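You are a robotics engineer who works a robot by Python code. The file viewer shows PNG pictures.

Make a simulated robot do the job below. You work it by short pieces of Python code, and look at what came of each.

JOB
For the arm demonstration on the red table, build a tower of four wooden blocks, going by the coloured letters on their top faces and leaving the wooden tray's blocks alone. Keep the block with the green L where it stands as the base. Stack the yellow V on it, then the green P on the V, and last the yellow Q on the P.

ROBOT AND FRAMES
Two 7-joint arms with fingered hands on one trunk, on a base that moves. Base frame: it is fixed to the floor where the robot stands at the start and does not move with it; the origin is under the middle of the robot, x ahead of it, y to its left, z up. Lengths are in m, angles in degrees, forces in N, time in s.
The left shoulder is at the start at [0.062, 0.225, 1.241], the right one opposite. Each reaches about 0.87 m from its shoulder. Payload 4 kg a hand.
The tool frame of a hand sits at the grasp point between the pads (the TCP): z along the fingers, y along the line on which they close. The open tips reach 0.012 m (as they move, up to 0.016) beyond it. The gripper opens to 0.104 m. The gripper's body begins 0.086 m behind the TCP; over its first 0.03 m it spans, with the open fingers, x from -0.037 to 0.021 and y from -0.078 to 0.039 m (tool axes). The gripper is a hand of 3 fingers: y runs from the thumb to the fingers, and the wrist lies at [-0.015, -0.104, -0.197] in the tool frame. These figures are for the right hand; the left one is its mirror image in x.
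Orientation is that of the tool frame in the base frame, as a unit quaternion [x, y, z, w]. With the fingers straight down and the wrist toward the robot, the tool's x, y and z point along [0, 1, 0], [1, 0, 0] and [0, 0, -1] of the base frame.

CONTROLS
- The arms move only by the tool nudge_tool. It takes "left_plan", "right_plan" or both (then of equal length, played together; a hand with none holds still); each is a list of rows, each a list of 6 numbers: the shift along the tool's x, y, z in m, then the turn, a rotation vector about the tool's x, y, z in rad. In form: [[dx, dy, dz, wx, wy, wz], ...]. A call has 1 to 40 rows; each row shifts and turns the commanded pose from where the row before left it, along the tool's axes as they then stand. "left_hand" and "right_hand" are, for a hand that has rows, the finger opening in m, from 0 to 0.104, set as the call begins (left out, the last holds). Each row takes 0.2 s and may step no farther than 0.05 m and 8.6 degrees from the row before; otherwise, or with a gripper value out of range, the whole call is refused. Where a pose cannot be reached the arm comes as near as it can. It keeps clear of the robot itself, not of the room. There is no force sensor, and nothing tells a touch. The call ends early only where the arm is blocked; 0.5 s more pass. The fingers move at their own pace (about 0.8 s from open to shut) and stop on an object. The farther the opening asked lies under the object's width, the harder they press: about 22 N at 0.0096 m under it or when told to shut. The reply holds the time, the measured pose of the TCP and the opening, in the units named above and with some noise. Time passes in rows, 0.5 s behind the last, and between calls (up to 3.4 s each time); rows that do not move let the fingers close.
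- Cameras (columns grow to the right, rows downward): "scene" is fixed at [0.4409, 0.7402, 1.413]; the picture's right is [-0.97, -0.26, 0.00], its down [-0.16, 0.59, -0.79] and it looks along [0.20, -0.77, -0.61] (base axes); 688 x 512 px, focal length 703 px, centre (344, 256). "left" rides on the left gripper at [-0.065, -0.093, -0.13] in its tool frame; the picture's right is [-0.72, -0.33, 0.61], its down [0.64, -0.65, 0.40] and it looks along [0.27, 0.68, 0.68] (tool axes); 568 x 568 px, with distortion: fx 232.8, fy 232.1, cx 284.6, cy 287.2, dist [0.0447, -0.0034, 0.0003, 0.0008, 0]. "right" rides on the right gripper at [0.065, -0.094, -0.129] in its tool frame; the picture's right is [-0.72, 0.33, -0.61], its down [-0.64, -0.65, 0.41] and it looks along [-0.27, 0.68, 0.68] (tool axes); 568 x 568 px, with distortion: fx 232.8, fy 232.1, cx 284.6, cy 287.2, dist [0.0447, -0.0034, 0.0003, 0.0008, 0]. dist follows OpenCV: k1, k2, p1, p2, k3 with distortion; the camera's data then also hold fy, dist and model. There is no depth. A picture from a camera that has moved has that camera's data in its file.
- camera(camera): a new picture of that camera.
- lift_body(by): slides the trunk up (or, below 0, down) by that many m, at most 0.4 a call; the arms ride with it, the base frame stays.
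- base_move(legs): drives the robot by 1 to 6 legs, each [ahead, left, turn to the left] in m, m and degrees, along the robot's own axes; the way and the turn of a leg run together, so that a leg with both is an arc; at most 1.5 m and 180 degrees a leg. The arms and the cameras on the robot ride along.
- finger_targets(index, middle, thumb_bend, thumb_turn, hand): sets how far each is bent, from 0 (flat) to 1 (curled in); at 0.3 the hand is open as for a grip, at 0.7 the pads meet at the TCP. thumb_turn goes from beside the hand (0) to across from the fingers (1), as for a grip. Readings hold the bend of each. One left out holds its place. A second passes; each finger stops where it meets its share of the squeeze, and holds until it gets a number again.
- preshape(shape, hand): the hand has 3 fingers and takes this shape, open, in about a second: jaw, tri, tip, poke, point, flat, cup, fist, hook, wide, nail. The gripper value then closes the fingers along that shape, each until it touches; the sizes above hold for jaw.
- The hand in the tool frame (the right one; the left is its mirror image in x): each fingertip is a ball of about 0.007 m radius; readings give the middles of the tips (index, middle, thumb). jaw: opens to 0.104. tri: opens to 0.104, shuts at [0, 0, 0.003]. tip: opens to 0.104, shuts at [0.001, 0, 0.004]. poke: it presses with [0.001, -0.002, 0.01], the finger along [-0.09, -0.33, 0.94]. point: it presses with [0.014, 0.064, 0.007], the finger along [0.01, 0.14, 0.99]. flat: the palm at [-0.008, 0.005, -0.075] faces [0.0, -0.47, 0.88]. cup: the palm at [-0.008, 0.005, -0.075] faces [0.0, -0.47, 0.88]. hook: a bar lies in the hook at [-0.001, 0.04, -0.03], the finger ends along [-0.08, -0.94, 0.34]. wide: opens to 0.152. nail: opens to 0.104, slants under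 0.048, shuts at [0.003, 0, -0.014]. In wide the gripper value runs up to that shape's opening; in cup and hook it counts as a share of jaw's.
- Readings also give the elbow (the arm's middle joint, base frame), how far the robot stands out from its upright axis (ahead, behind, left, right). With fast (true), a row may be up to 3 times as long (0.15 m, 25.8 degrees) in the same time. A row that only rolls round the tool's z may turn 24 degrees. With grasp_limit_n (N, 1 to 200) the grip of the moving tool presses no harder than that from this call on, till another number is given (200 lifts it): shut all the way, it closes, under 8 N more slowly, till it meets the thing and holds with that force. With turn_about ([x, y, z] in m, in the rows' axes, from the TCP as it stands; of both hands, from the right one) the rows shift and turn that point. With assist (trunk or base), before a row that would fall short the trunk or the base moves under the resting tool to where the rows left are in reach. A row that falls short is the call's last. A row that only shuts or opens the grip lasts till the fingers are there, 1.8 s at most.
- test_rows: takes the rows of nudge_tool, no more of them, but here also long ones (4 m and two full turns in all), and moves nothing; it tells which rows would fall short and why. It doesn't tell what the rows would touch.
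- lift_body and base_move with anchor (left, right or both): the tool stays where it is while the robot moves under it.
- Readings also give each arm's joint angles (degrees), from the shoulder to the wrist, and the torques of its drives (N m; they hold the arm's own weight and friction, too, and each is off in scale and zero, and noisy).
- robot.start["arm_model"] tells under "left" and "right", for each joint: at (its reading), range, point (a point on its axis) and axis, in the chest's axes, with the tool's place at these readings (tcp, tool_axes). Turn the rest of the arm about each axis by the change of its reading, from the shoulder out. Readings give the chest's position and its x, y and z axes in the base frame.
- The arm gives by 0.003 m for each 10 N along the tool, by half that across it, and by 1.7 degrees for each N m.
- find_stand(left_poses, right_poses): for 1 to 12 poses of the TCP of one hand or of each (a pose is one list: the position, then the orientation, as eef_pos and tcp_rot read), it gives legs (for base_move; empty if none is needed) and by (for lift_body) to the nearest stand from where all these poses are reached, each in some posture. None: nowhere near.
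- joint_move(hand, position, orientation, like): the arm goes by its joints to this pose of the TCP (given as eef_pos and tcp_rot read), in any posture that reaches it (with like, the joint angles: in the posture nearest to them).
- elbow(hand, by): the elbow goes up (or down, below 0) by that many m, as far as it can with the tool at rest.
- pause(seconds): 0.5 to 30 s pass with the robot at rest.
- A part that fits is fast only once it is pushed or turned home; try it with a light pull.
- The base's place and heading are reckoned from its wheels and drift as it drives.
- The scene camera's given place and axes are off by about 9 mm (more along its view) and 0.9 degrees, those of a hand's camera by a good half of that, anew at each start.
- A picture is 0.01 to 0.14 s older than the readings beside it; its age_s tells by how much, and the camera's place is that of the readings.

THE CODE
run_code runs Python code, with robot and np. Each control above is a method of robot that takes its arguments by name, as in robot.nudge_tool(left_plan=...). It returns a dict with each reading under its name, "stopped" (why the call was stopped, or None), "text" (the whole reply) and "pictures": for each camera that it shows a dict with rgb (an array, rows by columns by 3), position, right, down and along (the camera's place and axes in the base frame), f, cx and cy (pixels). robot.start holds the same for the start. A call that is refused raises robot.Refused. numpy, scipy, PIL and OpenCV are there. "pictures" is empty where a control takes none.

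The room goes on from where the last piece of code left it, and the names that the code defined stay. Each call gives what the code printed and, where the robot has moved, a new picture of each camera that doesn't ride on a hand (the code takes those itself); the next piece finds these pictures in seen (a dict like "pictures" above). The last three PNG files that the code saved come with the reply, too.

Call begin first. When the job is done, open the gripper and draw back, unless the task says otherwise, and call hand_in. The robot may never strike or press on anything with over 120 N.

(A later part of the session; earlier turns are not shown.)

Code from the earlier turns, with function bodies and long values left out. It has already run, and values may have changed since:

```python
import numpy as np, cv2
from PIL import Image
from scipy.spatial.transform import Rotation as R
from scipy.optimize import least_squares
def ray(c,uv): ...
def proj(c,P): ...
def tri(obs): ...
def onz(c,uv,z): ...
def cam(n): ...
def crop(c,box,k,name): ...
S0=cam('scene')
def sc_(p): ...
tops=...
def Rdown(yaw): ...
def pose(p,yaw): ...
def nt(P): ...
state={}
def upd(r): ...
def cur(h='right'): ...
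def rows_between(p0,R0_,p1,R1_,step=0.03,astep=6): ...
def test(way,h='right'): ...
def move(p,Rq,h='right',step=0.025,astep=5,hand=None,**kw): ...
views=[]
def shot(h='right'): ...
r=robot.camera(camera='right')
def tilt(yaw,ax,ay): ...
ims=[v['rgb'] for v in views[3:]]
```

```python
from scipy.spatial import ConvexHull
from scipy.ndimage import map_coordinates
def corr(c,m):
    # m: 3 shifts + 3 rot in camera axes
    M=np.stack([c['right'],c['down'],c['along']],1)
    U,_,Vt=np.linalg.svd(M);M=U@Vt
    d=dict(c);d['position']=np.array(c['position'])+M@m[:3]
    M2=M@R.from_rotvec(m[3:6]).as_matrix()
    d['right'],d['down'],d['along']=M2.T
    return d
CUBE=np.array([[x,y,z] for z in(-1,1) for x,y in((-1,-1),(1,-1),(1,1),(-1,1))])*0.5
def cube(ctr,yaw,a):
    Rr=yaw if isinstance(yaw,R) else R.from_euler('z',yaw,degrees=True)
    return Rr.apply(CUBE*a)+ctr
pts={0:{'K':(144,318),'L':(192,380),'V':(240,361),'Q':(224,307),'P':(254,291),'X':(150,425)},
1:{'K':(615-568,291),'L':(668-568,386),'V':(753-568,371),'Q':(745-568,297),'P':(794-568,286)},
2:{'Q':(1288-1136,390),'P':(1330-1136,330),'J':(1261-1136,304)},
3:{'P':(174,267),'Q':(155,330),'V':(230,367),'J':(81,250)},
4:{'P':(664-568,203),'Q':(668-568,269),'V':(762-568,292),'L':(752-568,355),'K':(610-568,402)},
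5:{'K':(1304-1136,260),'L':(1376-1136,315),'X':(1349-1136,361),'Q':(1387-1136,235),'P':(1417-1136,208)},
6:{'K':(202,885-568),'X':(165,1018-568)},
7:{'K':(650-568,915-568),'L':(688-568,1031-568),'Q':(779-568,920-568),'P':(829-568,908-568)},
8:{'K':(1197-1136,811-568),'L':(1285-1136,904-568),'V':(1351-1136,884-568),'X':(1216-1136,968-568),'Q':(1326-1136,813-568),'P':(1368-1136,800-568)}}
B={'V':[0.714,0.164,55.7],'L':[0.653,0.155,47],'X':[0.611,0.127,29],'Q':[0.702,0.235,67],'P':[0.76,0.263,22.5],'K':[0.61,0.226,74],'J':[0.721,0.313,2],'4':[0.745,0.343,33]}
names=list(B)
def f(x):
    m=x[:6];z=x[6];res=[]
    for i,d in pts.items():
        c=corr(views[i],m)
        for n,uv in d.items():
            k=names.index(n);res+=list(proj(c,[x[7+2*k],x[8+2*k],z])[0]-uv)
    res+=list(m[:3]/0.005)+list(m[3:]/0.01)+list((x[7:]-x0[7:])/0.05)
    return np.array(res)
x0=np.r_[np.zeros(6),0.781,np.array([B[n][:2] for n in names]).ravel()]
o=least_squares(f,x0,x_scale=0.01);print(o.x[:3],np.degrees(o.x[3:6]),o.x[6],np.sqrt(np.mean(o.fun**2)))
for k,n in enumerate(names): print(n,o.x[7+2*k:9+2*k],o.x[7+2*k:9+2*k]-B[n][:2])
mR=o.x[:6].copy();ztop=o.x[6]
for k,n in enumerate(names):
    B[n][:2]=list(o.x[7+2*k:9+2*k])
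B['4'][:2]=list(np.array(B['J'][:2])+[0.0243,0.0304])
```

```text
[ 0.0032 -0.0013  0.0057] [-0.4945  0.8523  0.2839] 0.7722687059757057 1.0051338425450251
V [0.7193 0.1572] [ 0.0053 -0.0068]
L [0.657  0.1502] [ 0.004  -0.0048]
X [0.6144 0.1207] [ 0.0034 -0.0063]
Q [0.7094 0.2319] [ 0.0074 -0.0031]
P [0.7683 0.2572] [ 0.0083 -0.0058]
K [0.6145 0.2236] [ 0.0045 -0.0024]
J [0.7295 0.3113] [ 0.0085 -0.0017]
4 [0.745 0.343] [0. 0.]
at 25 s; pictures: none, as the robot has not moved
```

```python
def chroma(c):
    if 'chr' not in c:
        a=c['rgb'].astype(float)
        c['chr']=a[...,1]/(a[...,0]+1); c['lin']=a[...,1]-0.47*a[...,0]
        c['red']=((c['chr']<0.42)&(a[...,0]>50)&(a[...,2]<0.5*a[...,0])).astype(float)
    return c
def edge_obs(c,cc,V,srch=4,sp=2.0):
    # silhouette points of the cube V against the red cloth
    chroma(c);uv=proj(cc,V);hull=ConvexHull(uv).vertices;cen=uv.mean(0);out=[]
    H,W=c['chr'].shape
    for i,j in zip(hull,np.roll(hull,-1)):
        Ln=np.linalg.norm(uv[j]-uv[i])
        if Ln<6: continue
        e=(uv[j]-uv[i])/Ln;nrm=np.array([e[1],-e[0]])
        if nrm@(uv[i]-cen)<0:nrm=-nrm
        for t in np.arange(2.5,Ln-2.4,sp)/Ln:
            p=proj(cc,V[i]*(1-t)+V[j]*t)[0];ss=np.arange(-srch-1.5,srch+1.6,0.25);q=p+ss[:,None]*nrm
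            if q.min()<1 or q[:,0].max()>W-2 or q[:,1].max()>H-2: continue
            ch=map_coordinates(c['chr'],q[:,::-1].T,order=1);rd=map_coordinates(c['red'],q[:,::-1].T,order=1)
            if rd[-4:].min()<0.9: continue
            k=np.where(ch>0.48)[0]
            if len(k)==0 or k[-1]<6 or k[-1]>len(ss)-7: continue
            k=k[-1]
            g=map_coordinates(c['rgb'][...,1].astype(float),q[:,::-1].T,order=1)
            rr=map_coordinates(c['rgb'][...,0].astype(float),q[:,::-1].T,order=1)
            bb=map_coordinates(c['rgb'][...,2].astype(float),q[:,::-1].T,order=1)
            if bb[k-6]>rr[k-6] or rr[k-6]<45: continue
            lo=max(k-6,0);hi=min(k+7,len(ss)-1)
            sig=g-0.27*rr
            th=(sig[lo]+sig[hi])/2
            kk=np.where(sig[lo:hi]>th)[0]
            if len(kk)==0 or sig[lo]-sig[hi]<15: continue
            kk=kk[-1]+lo;s_=ss[kk]+0.25*(sig[kk]-th)/(sig[kk]-sig[kk+1]+1e-9)
            out.append((i,j,t,*(p+s_*nrm),*nrm))
    return np.array(out).reshape(-1,7)
def edge_res(cc,V,ob):
    i=ob[:,0].astype(int);j=ob[:,1].astype(int);t=ob[:,2:3]
    return ((proj(cc,V[i]*(1-t)+V[j]*t)-ob[:,3:5])*ob[:,5:7]).sum(1)
def draw(c,cc,Vs,box=None,k=4,pts=()):
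    if box is None:
        uv=np.vstack([proj(cc,V) for V in Vs]);box=(max(0,int(uv[:,0].min()-15)),max(0,int(uv[:,1].min()-15)),int(uv[:,0].max()+15),int(uv[:,1].max()+15))
    im=np.array(Image.fromarray(c['rgb']).crop(box).resize(((box[2]-box[0])*k,(box[3]-box[1])*k),Image.BICUBIC))
    T=lambda u:tuple(np.round((np.array(u)-box[:2]+.5)*k-.5).astype(int).tolist())
    for V in Vs:
        uv=proj(cc,V)
        for i,j in [(0,1),(1,2),(2,3),(3,0),(4,5),(5,6),(6,7),(7,4),(0,4),(1,5),(2,6),(3,7)]:
            cv2.line(im,T(uv[i]),T(uv[j]),(0,255,255),1,cv2.LINE_AA)
    for P,rad in pts:
        u=proj(cc,P)[0];d=np.linalg.norm(P-cc['position']);cv2.circle(im,T(u),max(2,int(rad/d*cc['f']*k)),(255,255,0),1,cv2.LINE_AA)
    return im
use=['V','L','X','Q','P','K','J','4']
nv=len(views)
x=np.r_[mR,ztop,0.029,np.array([[B[n][0],B[n][1],np.radians(B[n][2])] for n in use]).ravel(),np.zeros(6*nv)]
def unpack(x):
    Vs=[cube(np.array([x[8+3*k],x[9+3*k],x[6]-x[7]/2]),np.degrees(x[10+3*k]),x[7]) for k in range(len(use))]
    ccs=[corr(views[i],x[:6]+x[32+6*i:38+6*i]) for i in range(nv)]
    return Vs,ccs
for it,sr in enumerate((4,3,2,2)):
    Vs,ccs=unpack(x)
    obs=[(i,k,edge_obs(views[i],ccs[i],Vs[k],sr)) for i in range(nv) for k in range(len(use))]
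    obs=[o_ for o_ in obs if len(o_[2])>5]
    def f(x):
        Vs,ccs=unpack(x)
        e=np.concatenate([edge_res(ccs[i],Vs[k],ob) for i,k,ob in obs])
        e=np.sign(e)*np.sqrt(2*0.25*(np.sqrt(1+e*e/0.25)-1))
        return np.r_[e,x[:3]/0.005,x[3:6]/0.01,(x[32:].reshape(-1,6)/np.r_[[0.0003]*3,[0.001]*3]).ravel()]
    o=least_squares(f,x,x_scale=0.01,max_nfev=15);x=o.x
    print(x[:3],np.degrees(x[3:6]),x[6:8],np.sqrt(np.mean(o.fun**2)),len(o.fun))
for k,n in enumerate(use): B[n]=[x[8+3*k],x[9+3*k],np.degrees(x[10+3*k])];print(n,np.array(B[n]))
print(x[32:].reshape(-1,6)*1000)
mR=x[:6].copy();ztop=x[6];A=x[7]
Vs,ccs=unpack(x)
Image.fromarray(draw(views[3],ccs[3],Vs,(0,170,300,568),3)).save('a.png')
Image.fromarray(draw(views[8],ccs[8],Vs,(0,130,300,460),3)).save('b.png')
```

```text
[ 0.0062 -0.0019  0.0047] [-0.0612  0.4595  0.3229] [0.7787 0.0294] 0.4110825751154348 3597
[ 0.0066 -0.0022  0.0047] [-0.0581  0.4078  0.3349] [0.7789 0.0295] 0.35988191052531626 3859
[ 0.0066 -0.0021  0.0046] [-0.0404  0.3962  0.3495] [0.7788 0.0295] 0.3353385393922537 3843
[ 0.0066 -0.002   0.0046] [-0.0251  0.3914  0.3634] [0.7788 0.0295] 0.3213013378299595 3822
V [ 0.7202  0.1585 52.8689]
L [ 0.6578  0.151  44.6528]
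X [ 0.6155  0.1234 27.1948]
Q [ 0.7097  0.2317 66.0199]
P [ 0.7685  0.2586 20.4245]
K [ 0.6145  0.2244 72.4081]
J [0.7299 0.3111 0.6576]
4 [ 0.7555  0.3407 32.7115]
[[-0.0738  0.4336 -0.3802 -1.2602 -0.6635 -0.7354]
 [-0.0773  0.0392  0.455  -0.2119  0.7444  0.0758]
 [-0.2249  0.1293  0.6034  0.7854 -0.165  -0.5308]
 [-0.1199  0.063   0.1027  0.5794 -0.7184  0.6203]
 [ 0.509   0.0652 -0.4551 -0.8879  0.7846  0.3848]
 [ 0.0581 -0.2153 -0.3955  1.1113 -0.365  -0.6031]
 [ 0.2224  0.1896  0.0393 -0.4767  0.3897 -0.6517]
 [ 0.197  -0.4578 -0.425   0.1316  0.519   0.9899]
 [-0.467  -0.2538  0.4719  0.2248 -0.4576  0.5136]]
at 25 s; pictures: a.png, b.png
```

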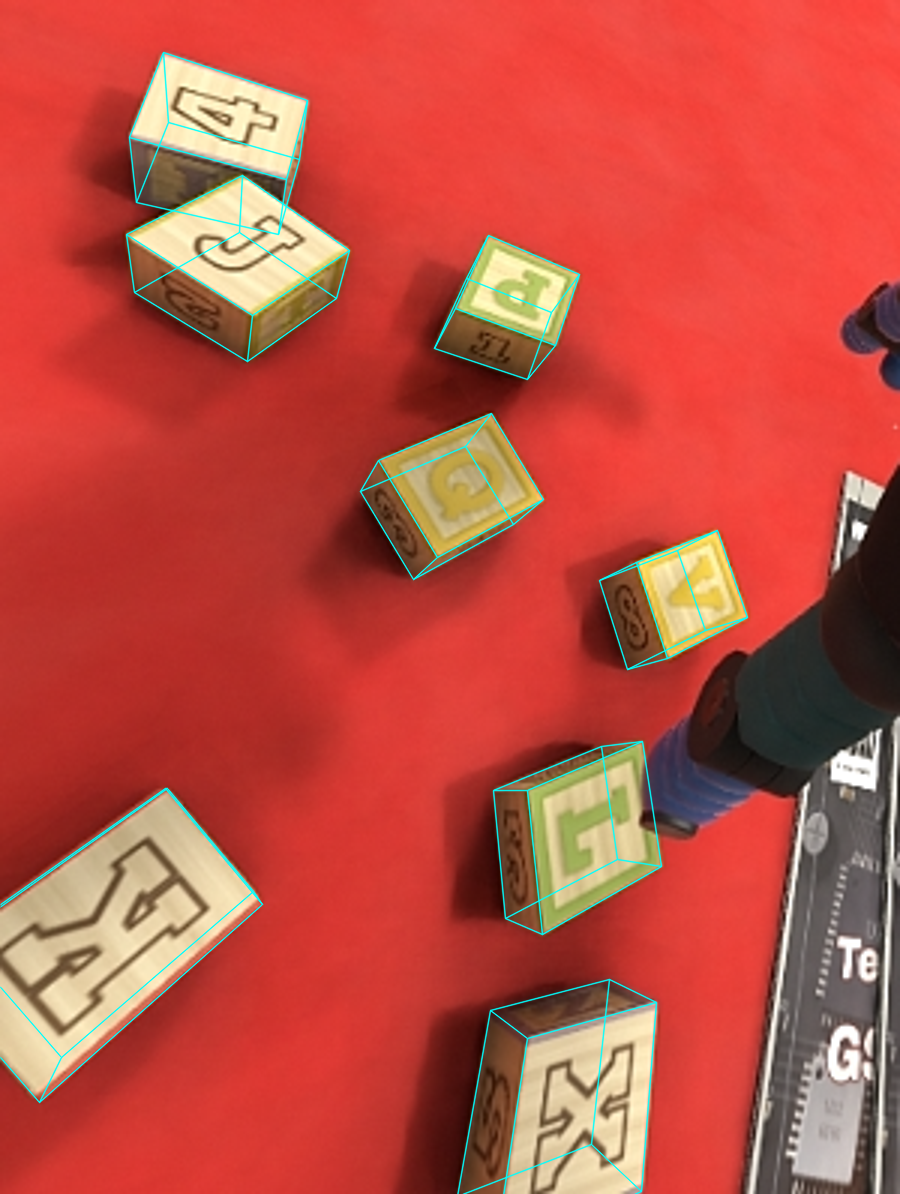

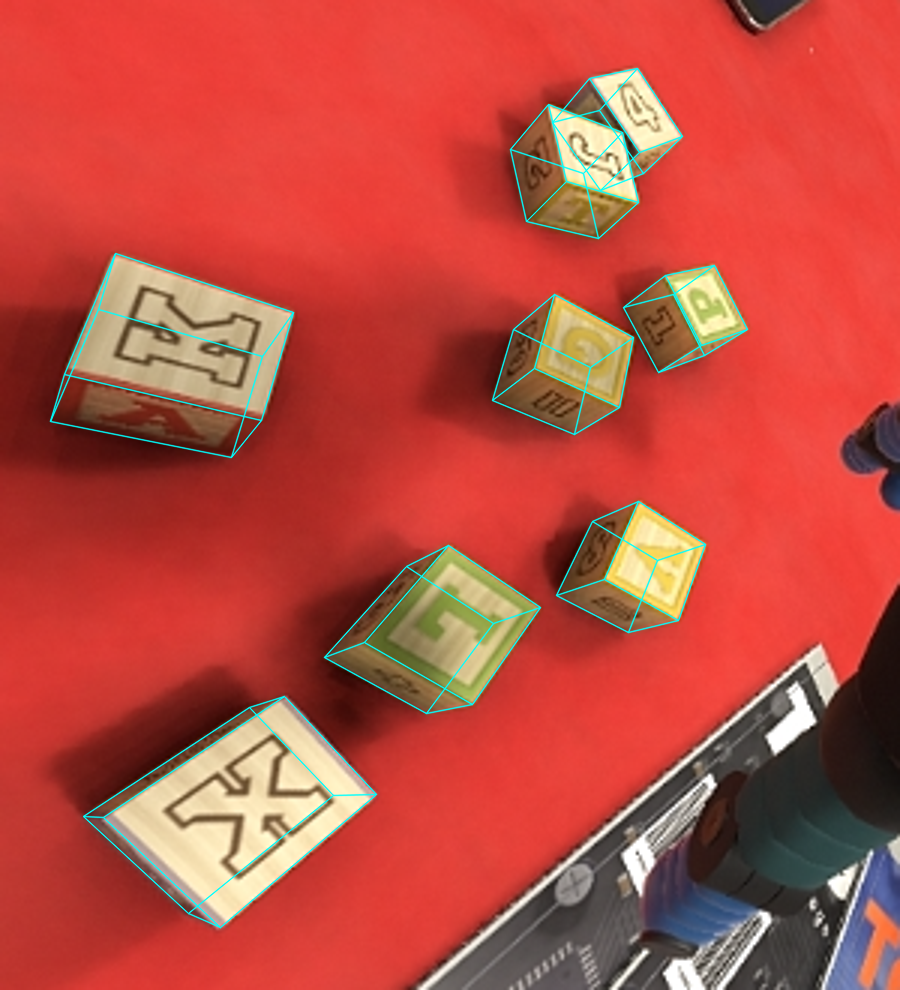

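```python
ZT=ztop-A
def bcube(n,lvl=0): return cube(np.array([B[n][0],B[n][1],ZT+A*(lvl+.5)]),B[n][2],A)
# scene camera fit
Sx=S0
def f(m):
    cc=corr(Sx,m);res=[]
    for n,ps_ in tops.items():
        V=bcube(n)[4:];uv=proj(cc,V)
        for p in ps_:
            d=uv-np.array(sc_(p));res+=list(d[np.argmin((d**2).sum(1))])
    return np.r_[res,m[:3]/0.02,m[3:]/0.03]
def f0(m):
    cc=corr(Sx,m)
    return np.r_[np.concatenate([proj(cc,bcube(n)[4:]).mean(0)-np.mean([sc_(p) for p in ps_],0) for n,ps_ in tops.items()]),m[:3]/0.02,m[3:]/0.03]
o=least_squares(f0,np.zeros(6),x_scale=.01);o=least_squares(f,o.x,x_scale=.01);mS=o.x;print(mS,np.sqrt(np.mean(o.fun**2)))
V_=B['V']
move((V_[0],V_[1],0.85),V_[2],hand=0.03);upd(robot.pause(seconds=0.5));print(state['right_finger_gap'],state['right_fingertips'])
c1=shot()
move((V_[0],V_[1],0.83),V_[2],hand=0.052);upd(robot.pause(seconds=0.5));print(state['right_finger_gap'],state['right_fingertips'])
c2=shot();s2=cam('scene')
def tips(st,h='right'):
    return [(np.array(st[h+'_eef_pos'])+R.from_quat(st[h+'_tcp_rot']).apply(t),0.007) for t in st[h+'_fingertips']]
allV=lambda:[bcube(n,LV.get(n,0)) for n in B]
LV={}
Image.fromarray(np.hstack([draw(c,corr(c,mR),allV(),(100,200,400,500),3,tips(c['st'])) for c in (c1,c2)])).save('a.png')
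Image.fromarray(draw(s2,corr(s2,mS),allV(),(130,230,370,500),4,tips(state))).save('b.png')
```

```text
[-0.0072 -0.0029 -0.0134 -0.0001  0.0197  0.0121] 0.37923016242822993
at [0.7202 0.1586 0.8488] err mm [-0.   0.1 -1.2] rot err [-0.33 -0.25 -0.32] gap 0.0348 stopped None
0.0287 [[0.0066, 0.0188, 0.0044], [-0.0112, 0.0204, 0.003], [-0.0002, -0.0201, 0.0019]]
at [0.7209 0.1572 0.8301] err mm [ 0.7 -1.3  0.1] rot err [ 0.07 -0.15  0.15] gap 0.0497 stopped None
0.05 [[0.0057, 0.0319, 0.0044], [-0.0114, 0.0332, 0.0041], [0.0008, -0.0337, 0.0028]]
at 28 s; pictures: scene, a.png, b.png
```

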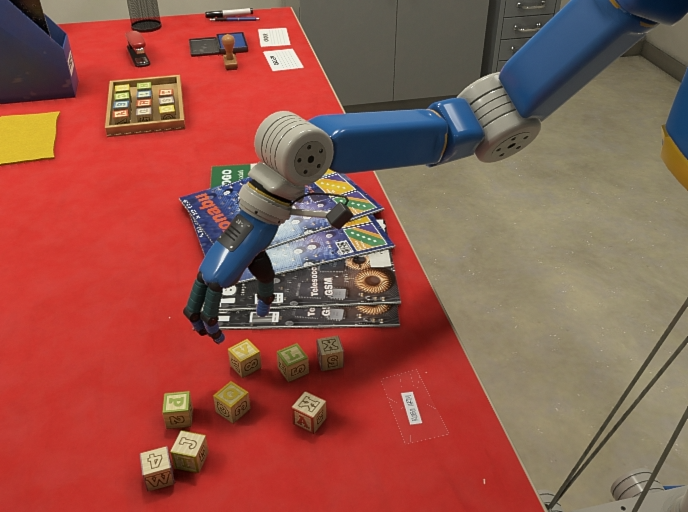

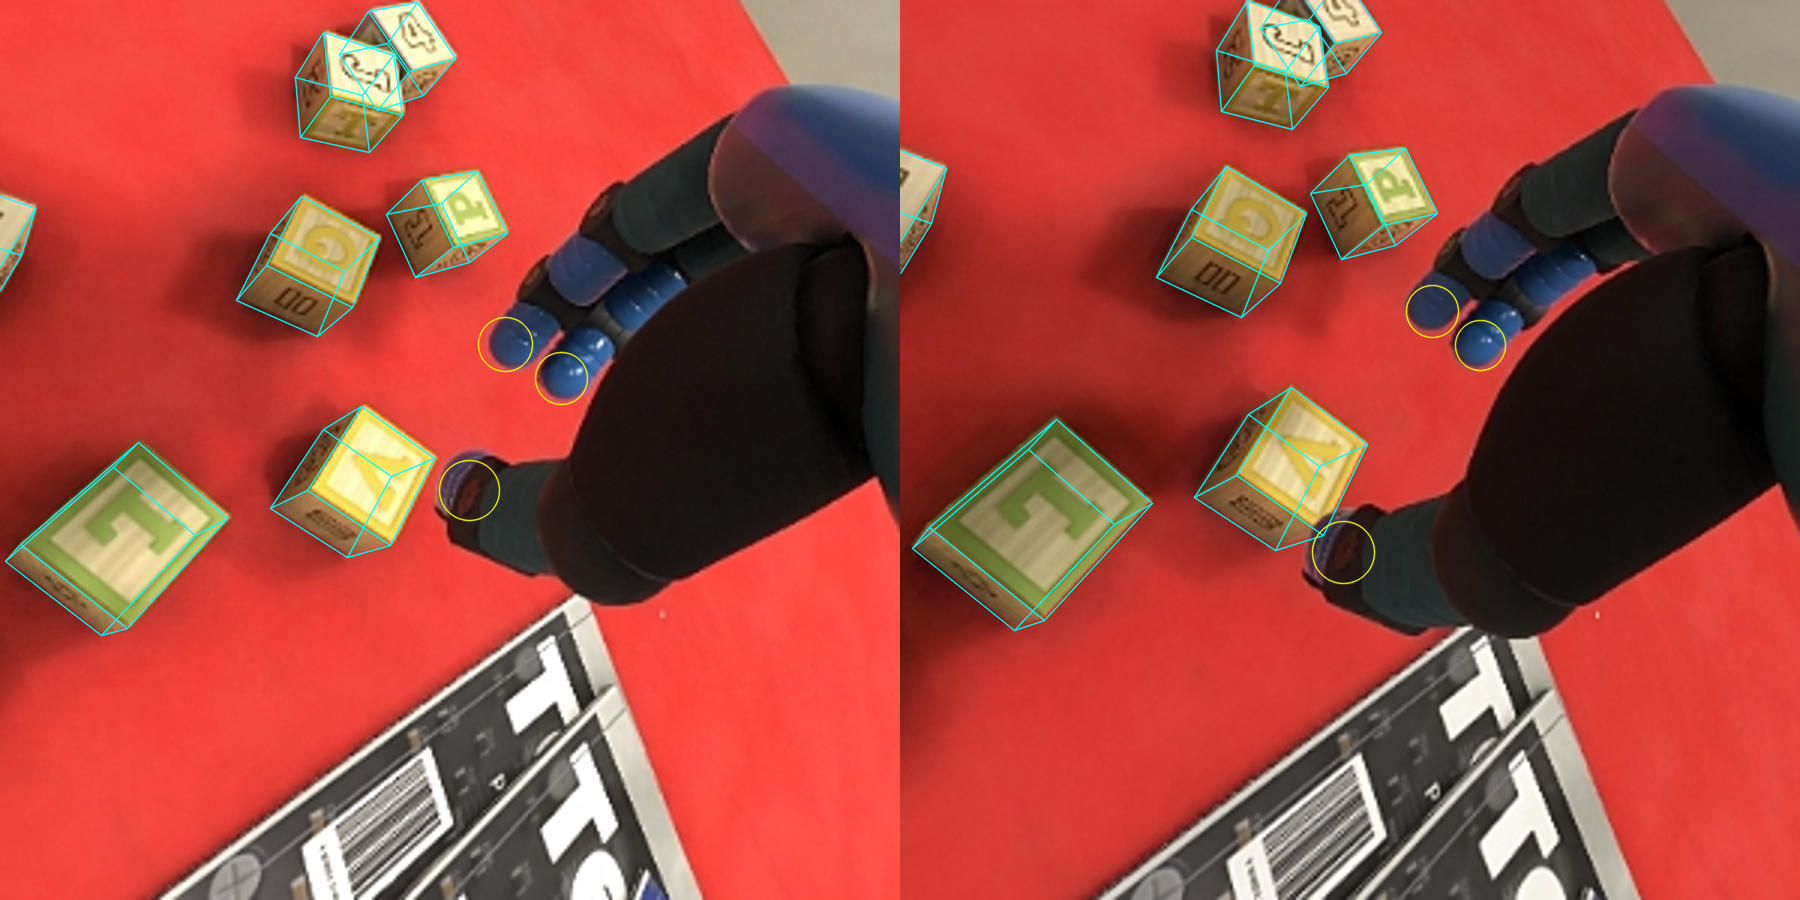

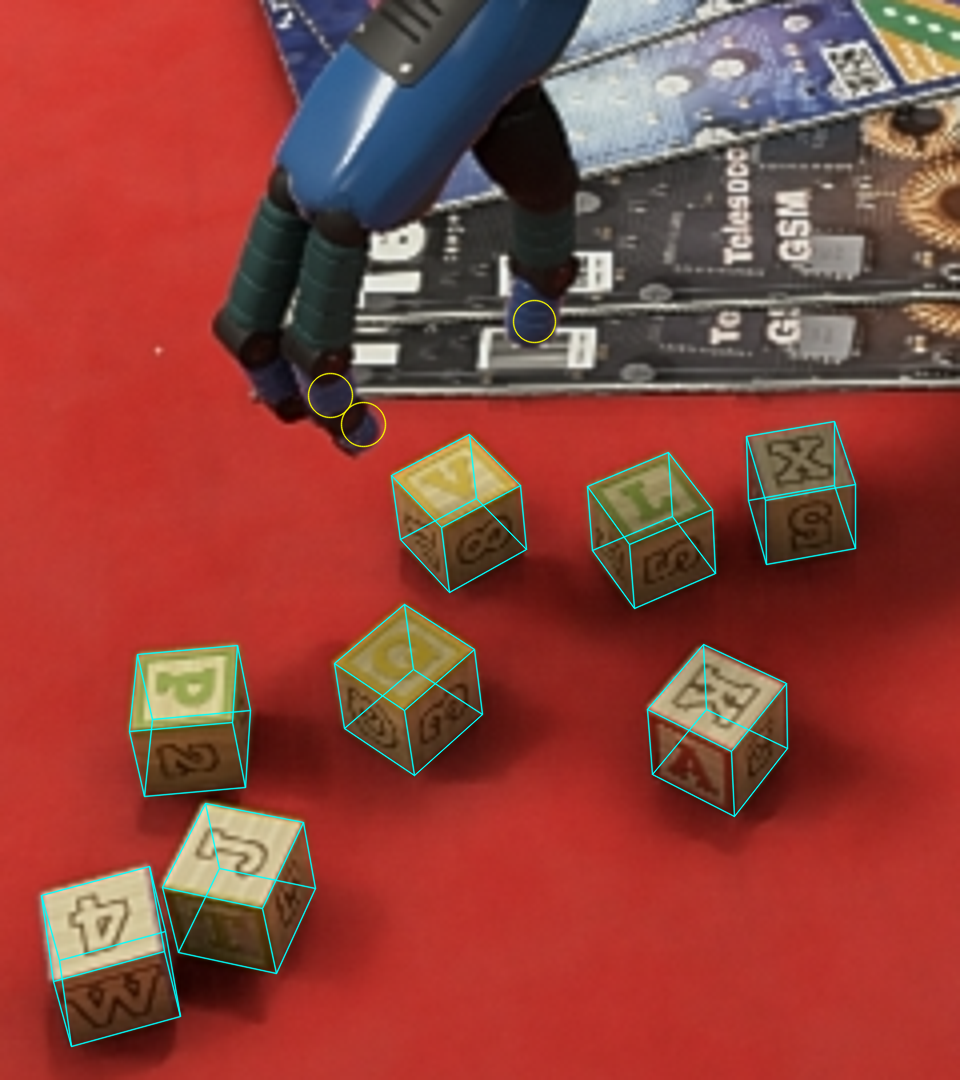

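```python
def grasp_pt(n,yaw,z):
    return np.array([B[n][0],B[n][1],z])+Rdown(yaw).apply([0.0015,0,0])
def look(extra=(),box=(130,230,370,500),hb=(100,200,400,500),Vs=None):
    c=shot();s=cam('scene');Vs=(allV() if Vs is None else Vs)+list(extra)
    a=draw(c,corr(c,mR),Vs,hb,3,tips(c['st']));b=draw(s,corr(s,mS),Vs,box,4,tips(state))
    H=max(a.shape[0],b.shape[0]);pad=lambda i:np.pad(i,((0,H-i.shape[0]),(0,0),(0,0)))
    Image.fromarray(np.hstack([pad(a),pad(b)])).save('a.png');return c,s
yv=B['V'][2]
move(grasp_pt('V',yv,0.80),yv,step=0.015)
move(grasp_pt('V',yv,0.769),yv,step=0.008)
move(grasp_pt('V',yv,0.769),yv,step=0.008)
print(state['right_elbow'])
c,s=look(box=(160,270,360,440))
```

```text
at [0.7172 0.1604 0.8001] err mm [-1.8  1.   0.1] rot err [-0.11  0.4   0.04] gap 0.05 stopped None
at [0.7205 0.1597 0.7693] err mm [1.5 0.3 0.3] rot err [0.   0.   0.04] gap 0.05 stopped None
at [0.7185 0.159  0.768 ] err mm [-0.5 -0.4 -1. ] rot err [0.   0.   0.04] gap 0.05 stopped None
[0.4365, -0.1584, 0.9717]
at 31 s; pictures: scene, a.png
```

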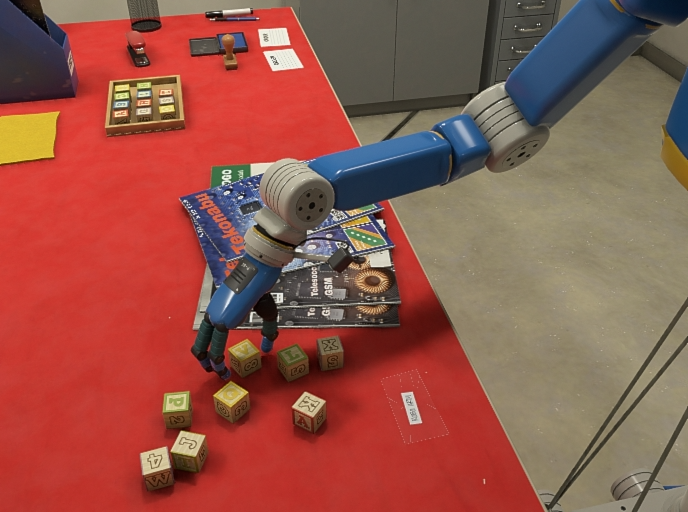

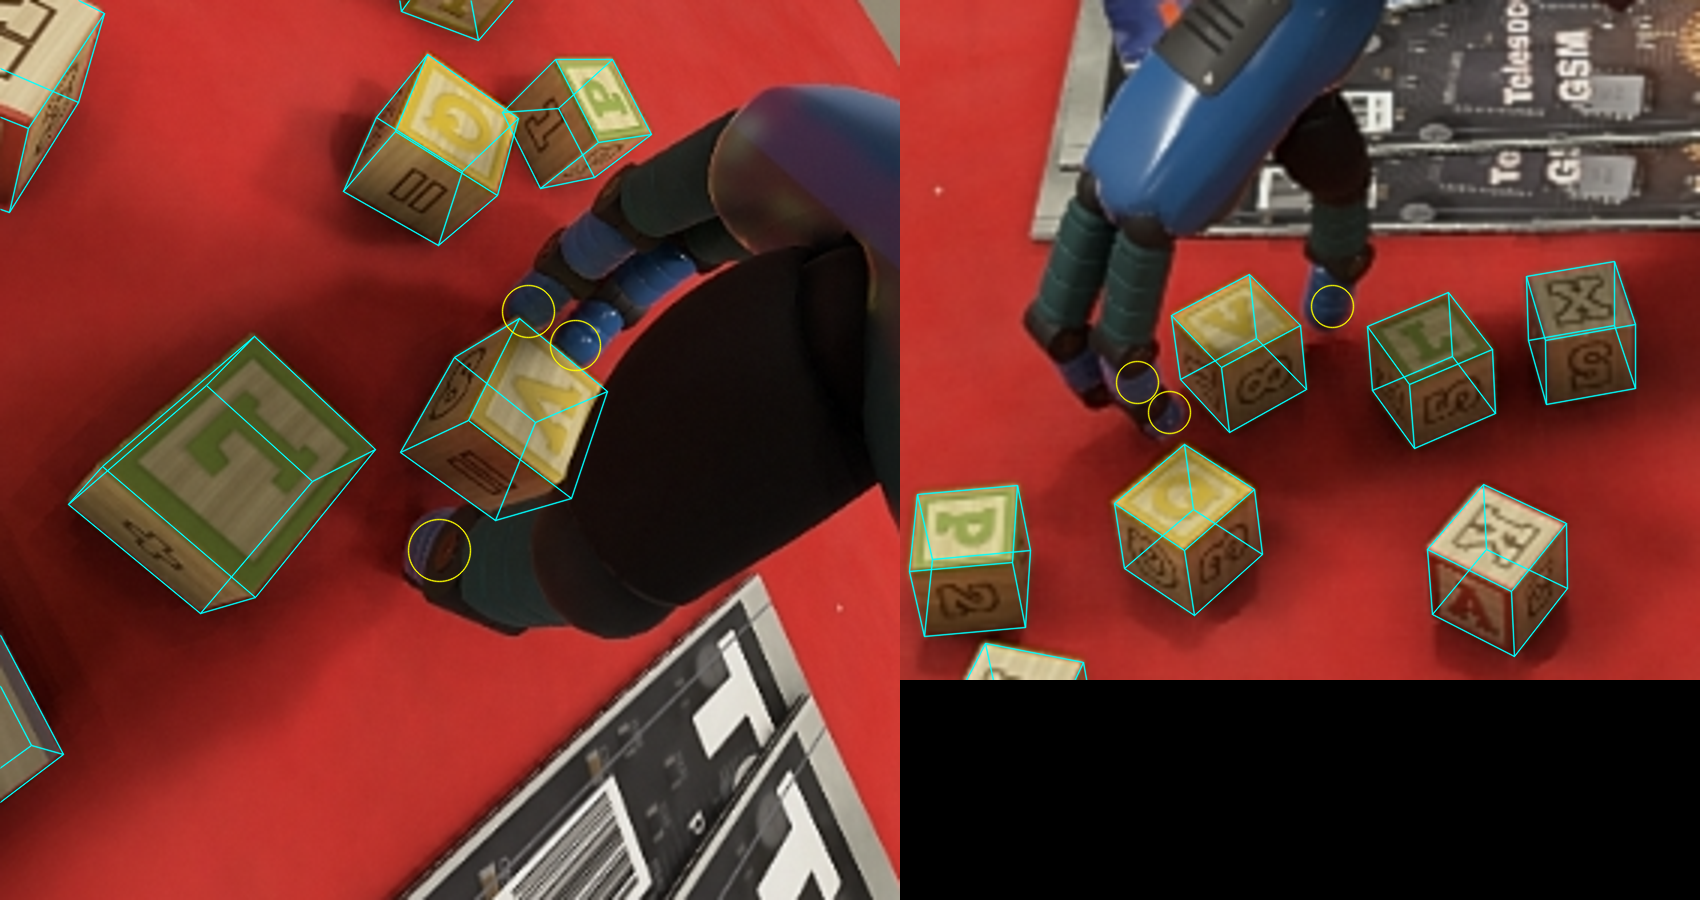

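```python
Z=[0,0,0,0,0,0]
r=upd(robot.nudge_tool(right_plan=[Z]*4,right_hand=0.0,grasp_limit_n=8))
upd(robot.pause(seconds=0.5))
print(state['right_finger_gap'],state['right_fingertips'],state['right_eef_pos'])
c,s=look(box=(160,270,360,440))
```

```text
0.0246 [[0.006, 0.0178, 0.0034], [-0.011, 0.0171, 0.0045], [0.0001, -0.0229, 0.003]] [0.7185, 0.1591, 0.7682]
at 33 s; pictures: scene, a.png
```

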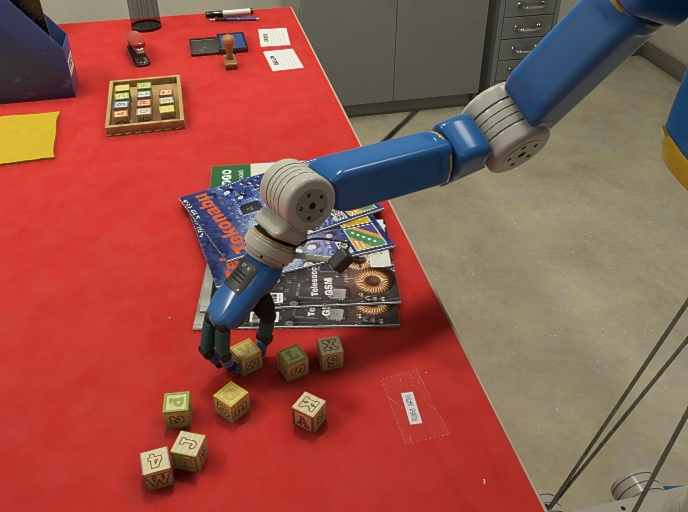

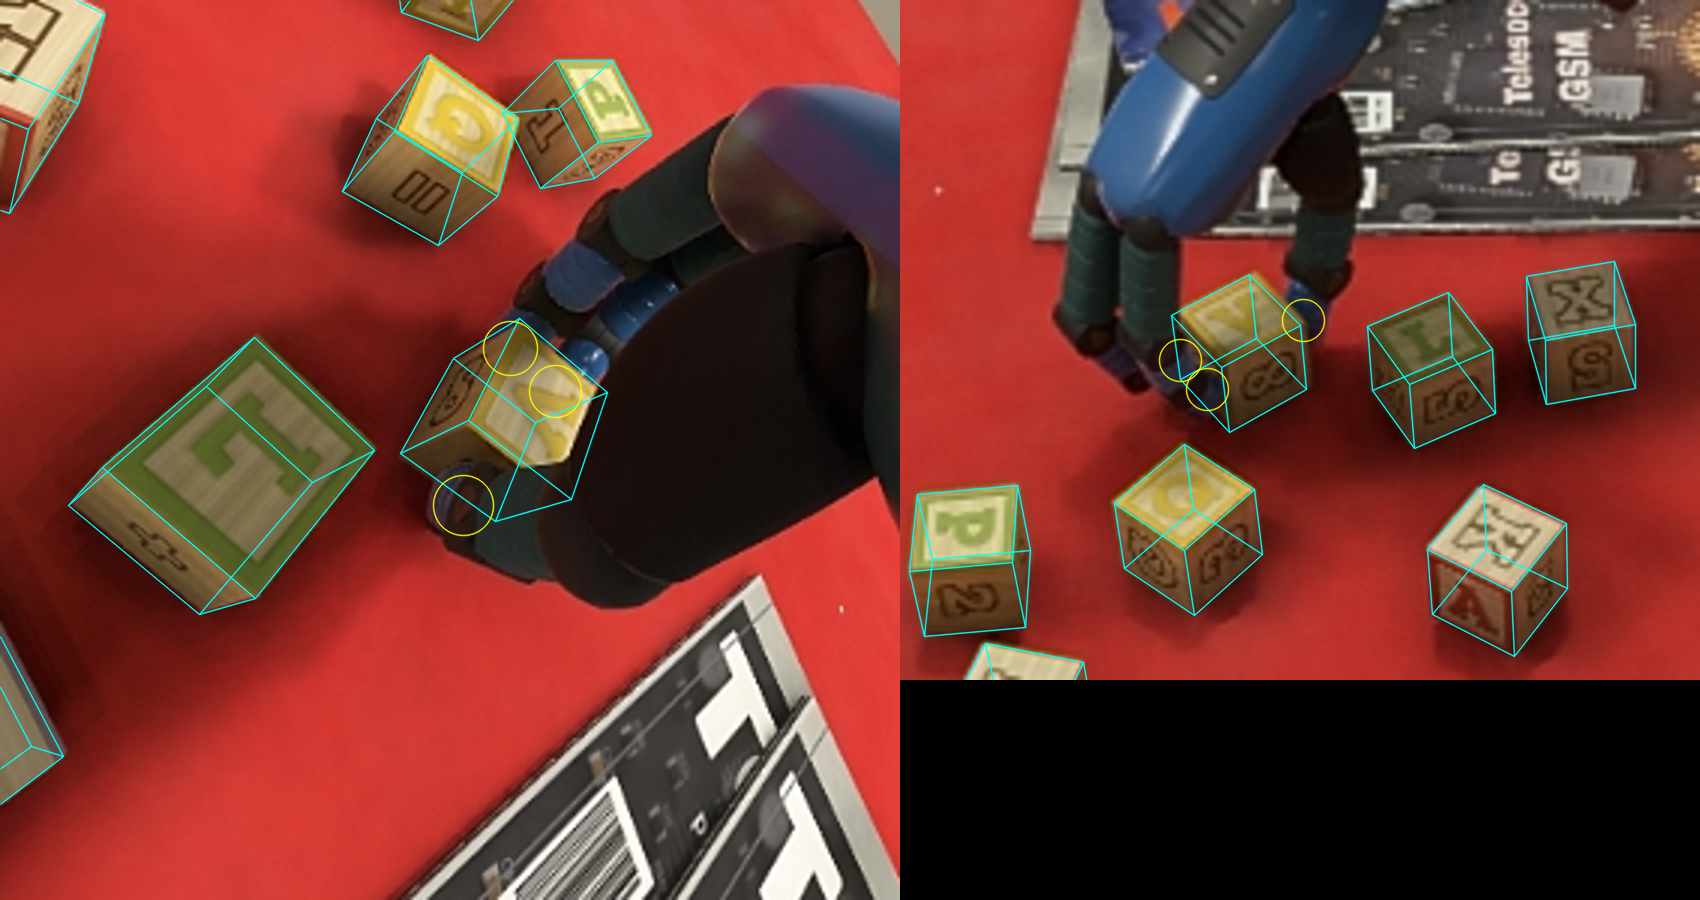

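```python
pg,Rg=cur()
held_p=Rg.inv().apply(np.array([B['V'][0],B['V'][1],ZT+A/2])-pg)+[0,-0.002,0]
held_R=Rg.inv()*R.from_euler('z',B['V'][2],degrees=True)
print(held_p)
def heldV(st=None):
    st=st or state;p=np.array(st['right_eef_pos']);Rr=R.from_quat(st['right_tcp_rot'])
    return cube(p+Rr.apply(held_p),Rr*held_R,A)
move(pg+[0,0,0.02],Rg,step=0.007)
move(pg+[0,0,0.055],Rg,step=0.012)
print(state['right_finger_gap'],state['right_fingertips'])
c,s=look(box=(160,250,360,440),Vs=[bcube(n) for n in B if n!='V']+[heldV()])
crop(c,(200,280,340,400),8,'b.png')
```

```text
[-0.0018 -0.0014  0.0042]
at [0.7178 0.1576 0.7879] err mm [-0.7 -1.5 -0.3] rot err [ 0.11 -0.04  0.  ] gap 0.0246 stopped None
at [0.7193 0.1608 0.8237] err mm [0.8 1.7 0.5] rot err [0. 0. 0.] gap 0.0246 stopped None
0.0246 [[0.006, 0.0178, 0.0034], [-0.011, 0.0171, 0.0045], [0.0001, -0.0229, 0.003]]
at 36 s; pictures: scene, a.png, b.png
```

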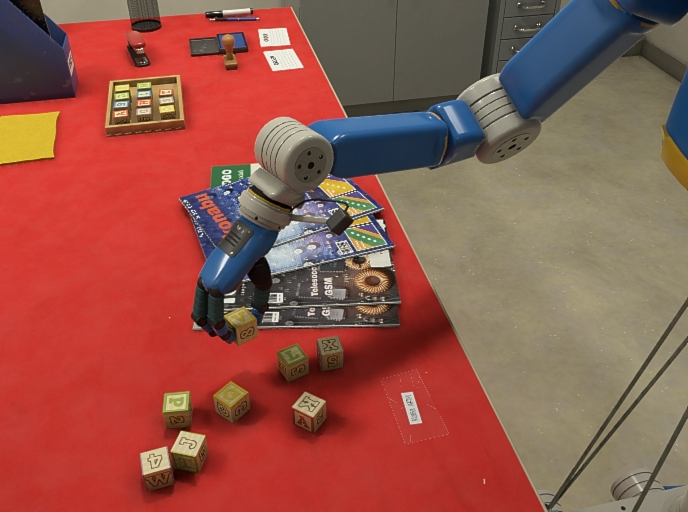

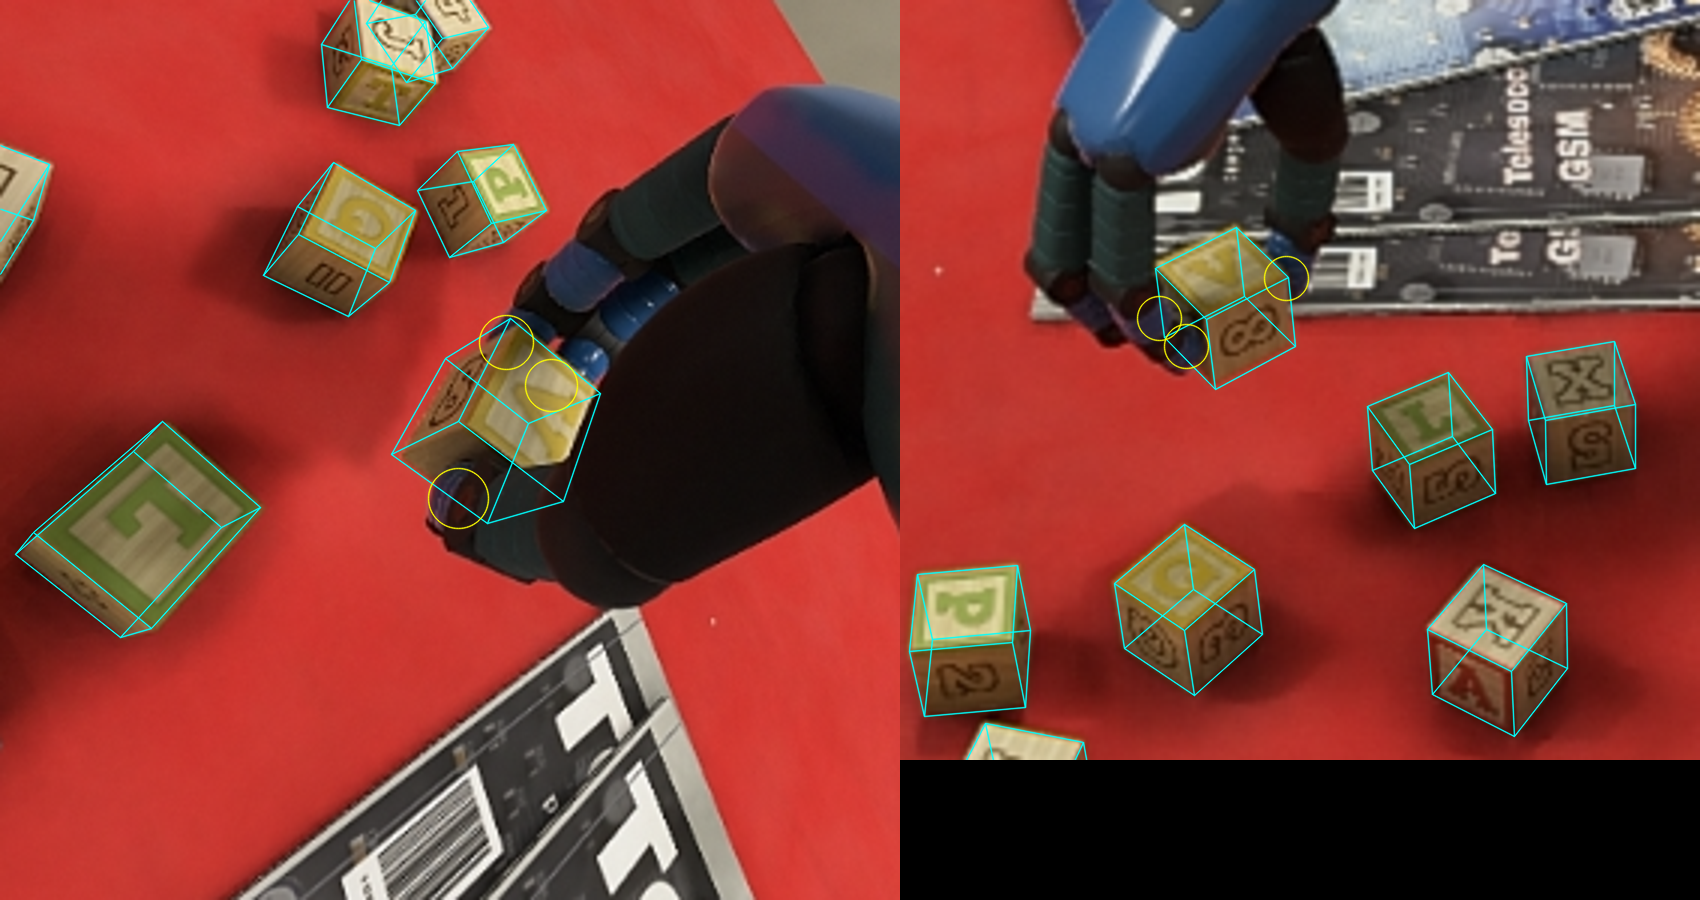

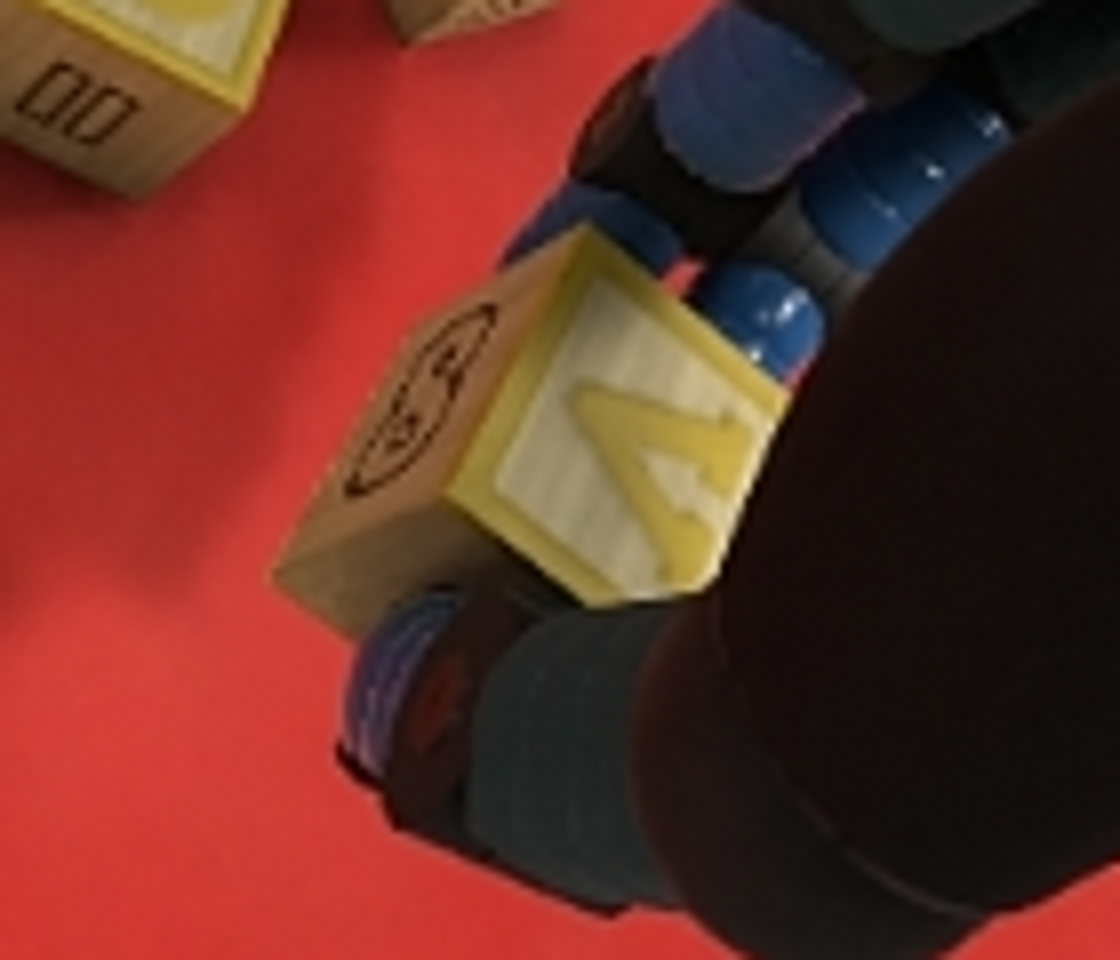

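```python
def camM(c):
    M=np.stack([c['right'],c['down'],c['along']],1);U,_,Vt=np.linalg.svd(M);return R.from_matrix(U@Vt)
offs=np.array([R.from_quat(v['st']['right_tcp_rot']).inv().apply(v['position']-np.array(v['st']['right_eef_pos'])) for v in views])
rots=R.concatenate([R.from_quat(v['st']['right_tcp_rot']).inv()*camM(v) for v in views])
cam_off=offs.mean(0);cam_rot=rots.mean();print(cam_off,offs.std(0),np.degrees((cam_rot.inv()*rots).magnitude()))
def tool_from_cam(c):
    Rt=camM(c)*cam_rot.inv();return np.array(c['position'])-Rt.apply(cam_off),Rt
def fit_held(c,pix,s=None,spix=(),wrot=0.03):
    global held_p,held_R
    p,Rt=tool_from_cam(c);cc=corr(c,mR)
    def Vx(x): return cube(p+Rt.apply(held_p+x[:3]),Rt*R.from_rotvec(x[3:])*held_R,A)
    uv=proj(cc,Vx(np.zeros(6)));idx=[int(np.argmin(((uv-q)**2).sum(1))) for q in pix]
    if s is not None:
        cs=corr(s,mS);uv=proj(cs,Vx(np.zeros(6)));sidx=[int(np.argmin(((uv-q)**2).sum(1))) for q in spix]
    def f(x):
        V=Vx(x);res=list(((proj(cc,V[idx])-pix)/0.4).ravel())
        if s is not None: res+=list(((proj(cs,V[sidx])-spix)/0.8).ravel())
        return np.r_[res,x[:3]/[0.002,0.003,0.001],x[3:]/wrot]
    o=least_squares(f,np.zeros(6),x_scale=.01);x=o.x
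    print('idx',idx,'d',x[:3]*1000,np.degrees(x[3:]),'res',np.round(o.fun,1))
    held_p=held_p+x[:3];held_R=R.from_rotvec(x[3:])*held_R
un=lambda ps,box,k:(np.array(ps,float)+.5)/k-.5+box[:2]
print(tool_from_cam(c)[0],state['right_eef_pos'])
fit_held(c,un([(588,220),(445,492),(794,394),(270,577),(412,329)],(200,280),8))
print(held_p,held_R.as_euler('xyz',degrees=True))
def place_pose(xy,yaw,zc):
    # tool pose that puts the held cube level at xy, zc with that yaw
    Rt=R.from_euler('z',yaw,degrees=True)*held_R.inv()
    return np.array([xy[0],xy[1],zc])-Rt.apply(held_p),Rt
p,Rt=place_pose(B['L'][:2],B['L'][2],ZT+1.5*A+0.025);print(p,Rt.as_matrix())
move(p,Rt,step=0.012)
p,Rt=place_pose(B['L'][:2],B['L'][2],ZT+1.5*A+0.010)
move(p,Rt,step=0.006);upd(robot.pause(seconds=0.7));print(np.array(state['right_eef_pos'])-p)
c,s=look(box=(220,270,380,420),hb=(150,250,400,480),Vs=[bcube(n) for n in B if n!='V']+[heldV()])
```

```text
[ 0.0643 -0.0929 -0.1293] [0.0005 0.0006 0.0009] [0.1963 0.0365 0.1437 0.2684 0.1897 0.1089 0.0872 0.0387 0.0959]
[0.7205 0.1599 0.8244] [0.7193, 0.1608, 0.8237]
idx [6, 7, 5, 3, 2] d [-1.3123  2.6378  3.0811] [ 0.3384 -0.3293 -1.3555] res [-4.1 -0.9  1.  -0.8  5.1  3.1  0.5  0.1 -2.2 -1.8 -0.7  0.9  3.1  0.2 -0.2 -0.8]
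[-0.0031  0.0012  0.0073] [179.6744  -0.342   88.6892]
[0.6548 0.1524 0.8258] [[-0.6863  0.7273  0.0003]
 [ 0.7273  0.6863  0.0082]
 [ 0.0058  0.0058 -1.    ]]
at [0.655  0.1501 0.8266] err mm [ 0.2 -2.3  0.8] rot err [ 0.1  -0.11  0.14] gap 0.0257 stopped None
at [0.6554 0.1546 0.8105] err mm [ 0.6  2.2 -0.3] rot err [-0.11 -0.02 -0.27] gap 0.0257 stopped None
[ 0.0007  0.0021 -0.0001]
at 39 s; pictures: scene, a.png
```

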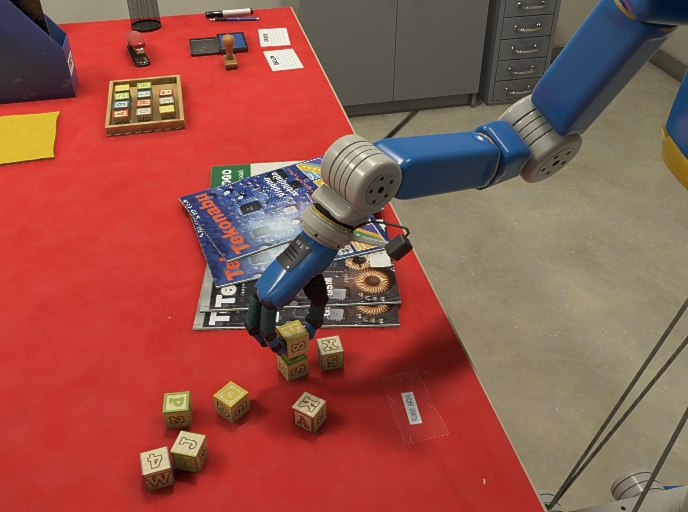

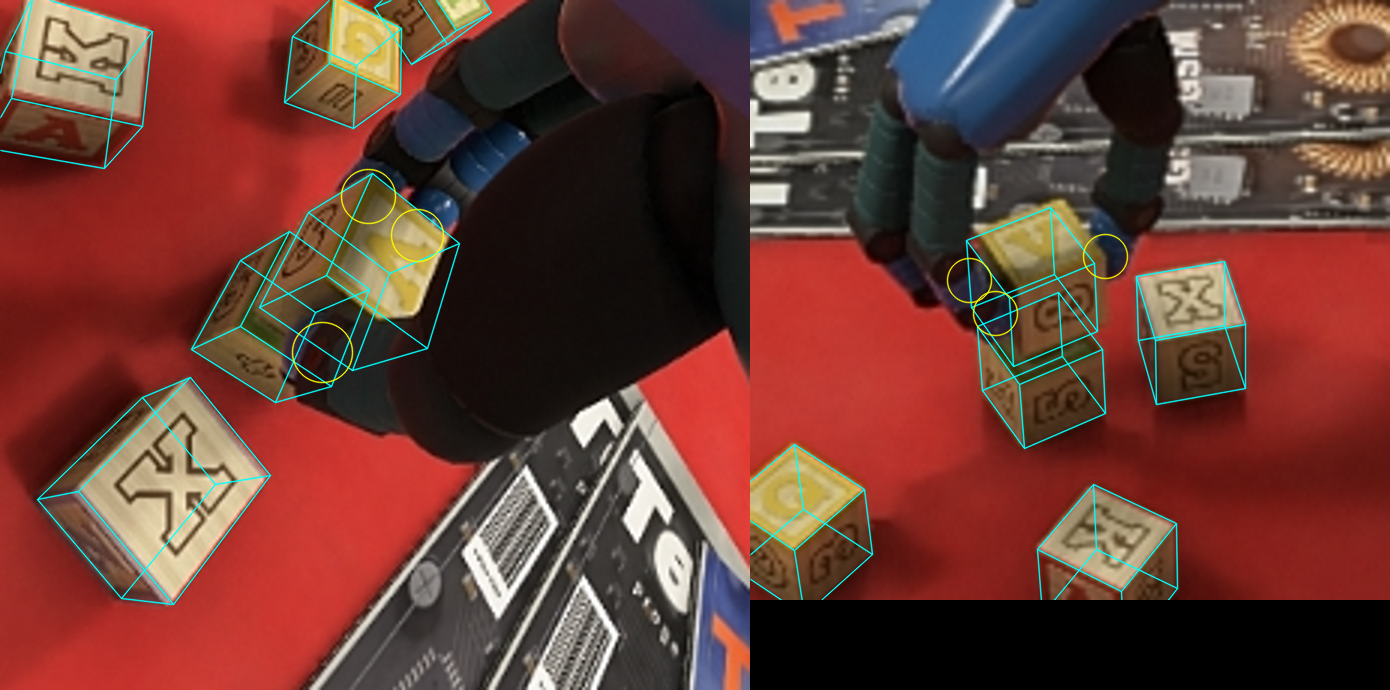

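```python
crop(c,(200,280,340,400),8,'a.png');crop(s,(260,305,340,395),12,'b.png')
print(tool_from_cam(c)[0],state['right_eef_pos'])
```

```text
[0.6534 0.1551 0.811 ] [0.6555, 0.1545, 0.8107]
at 39 s; pictures: a.png, b.png
```

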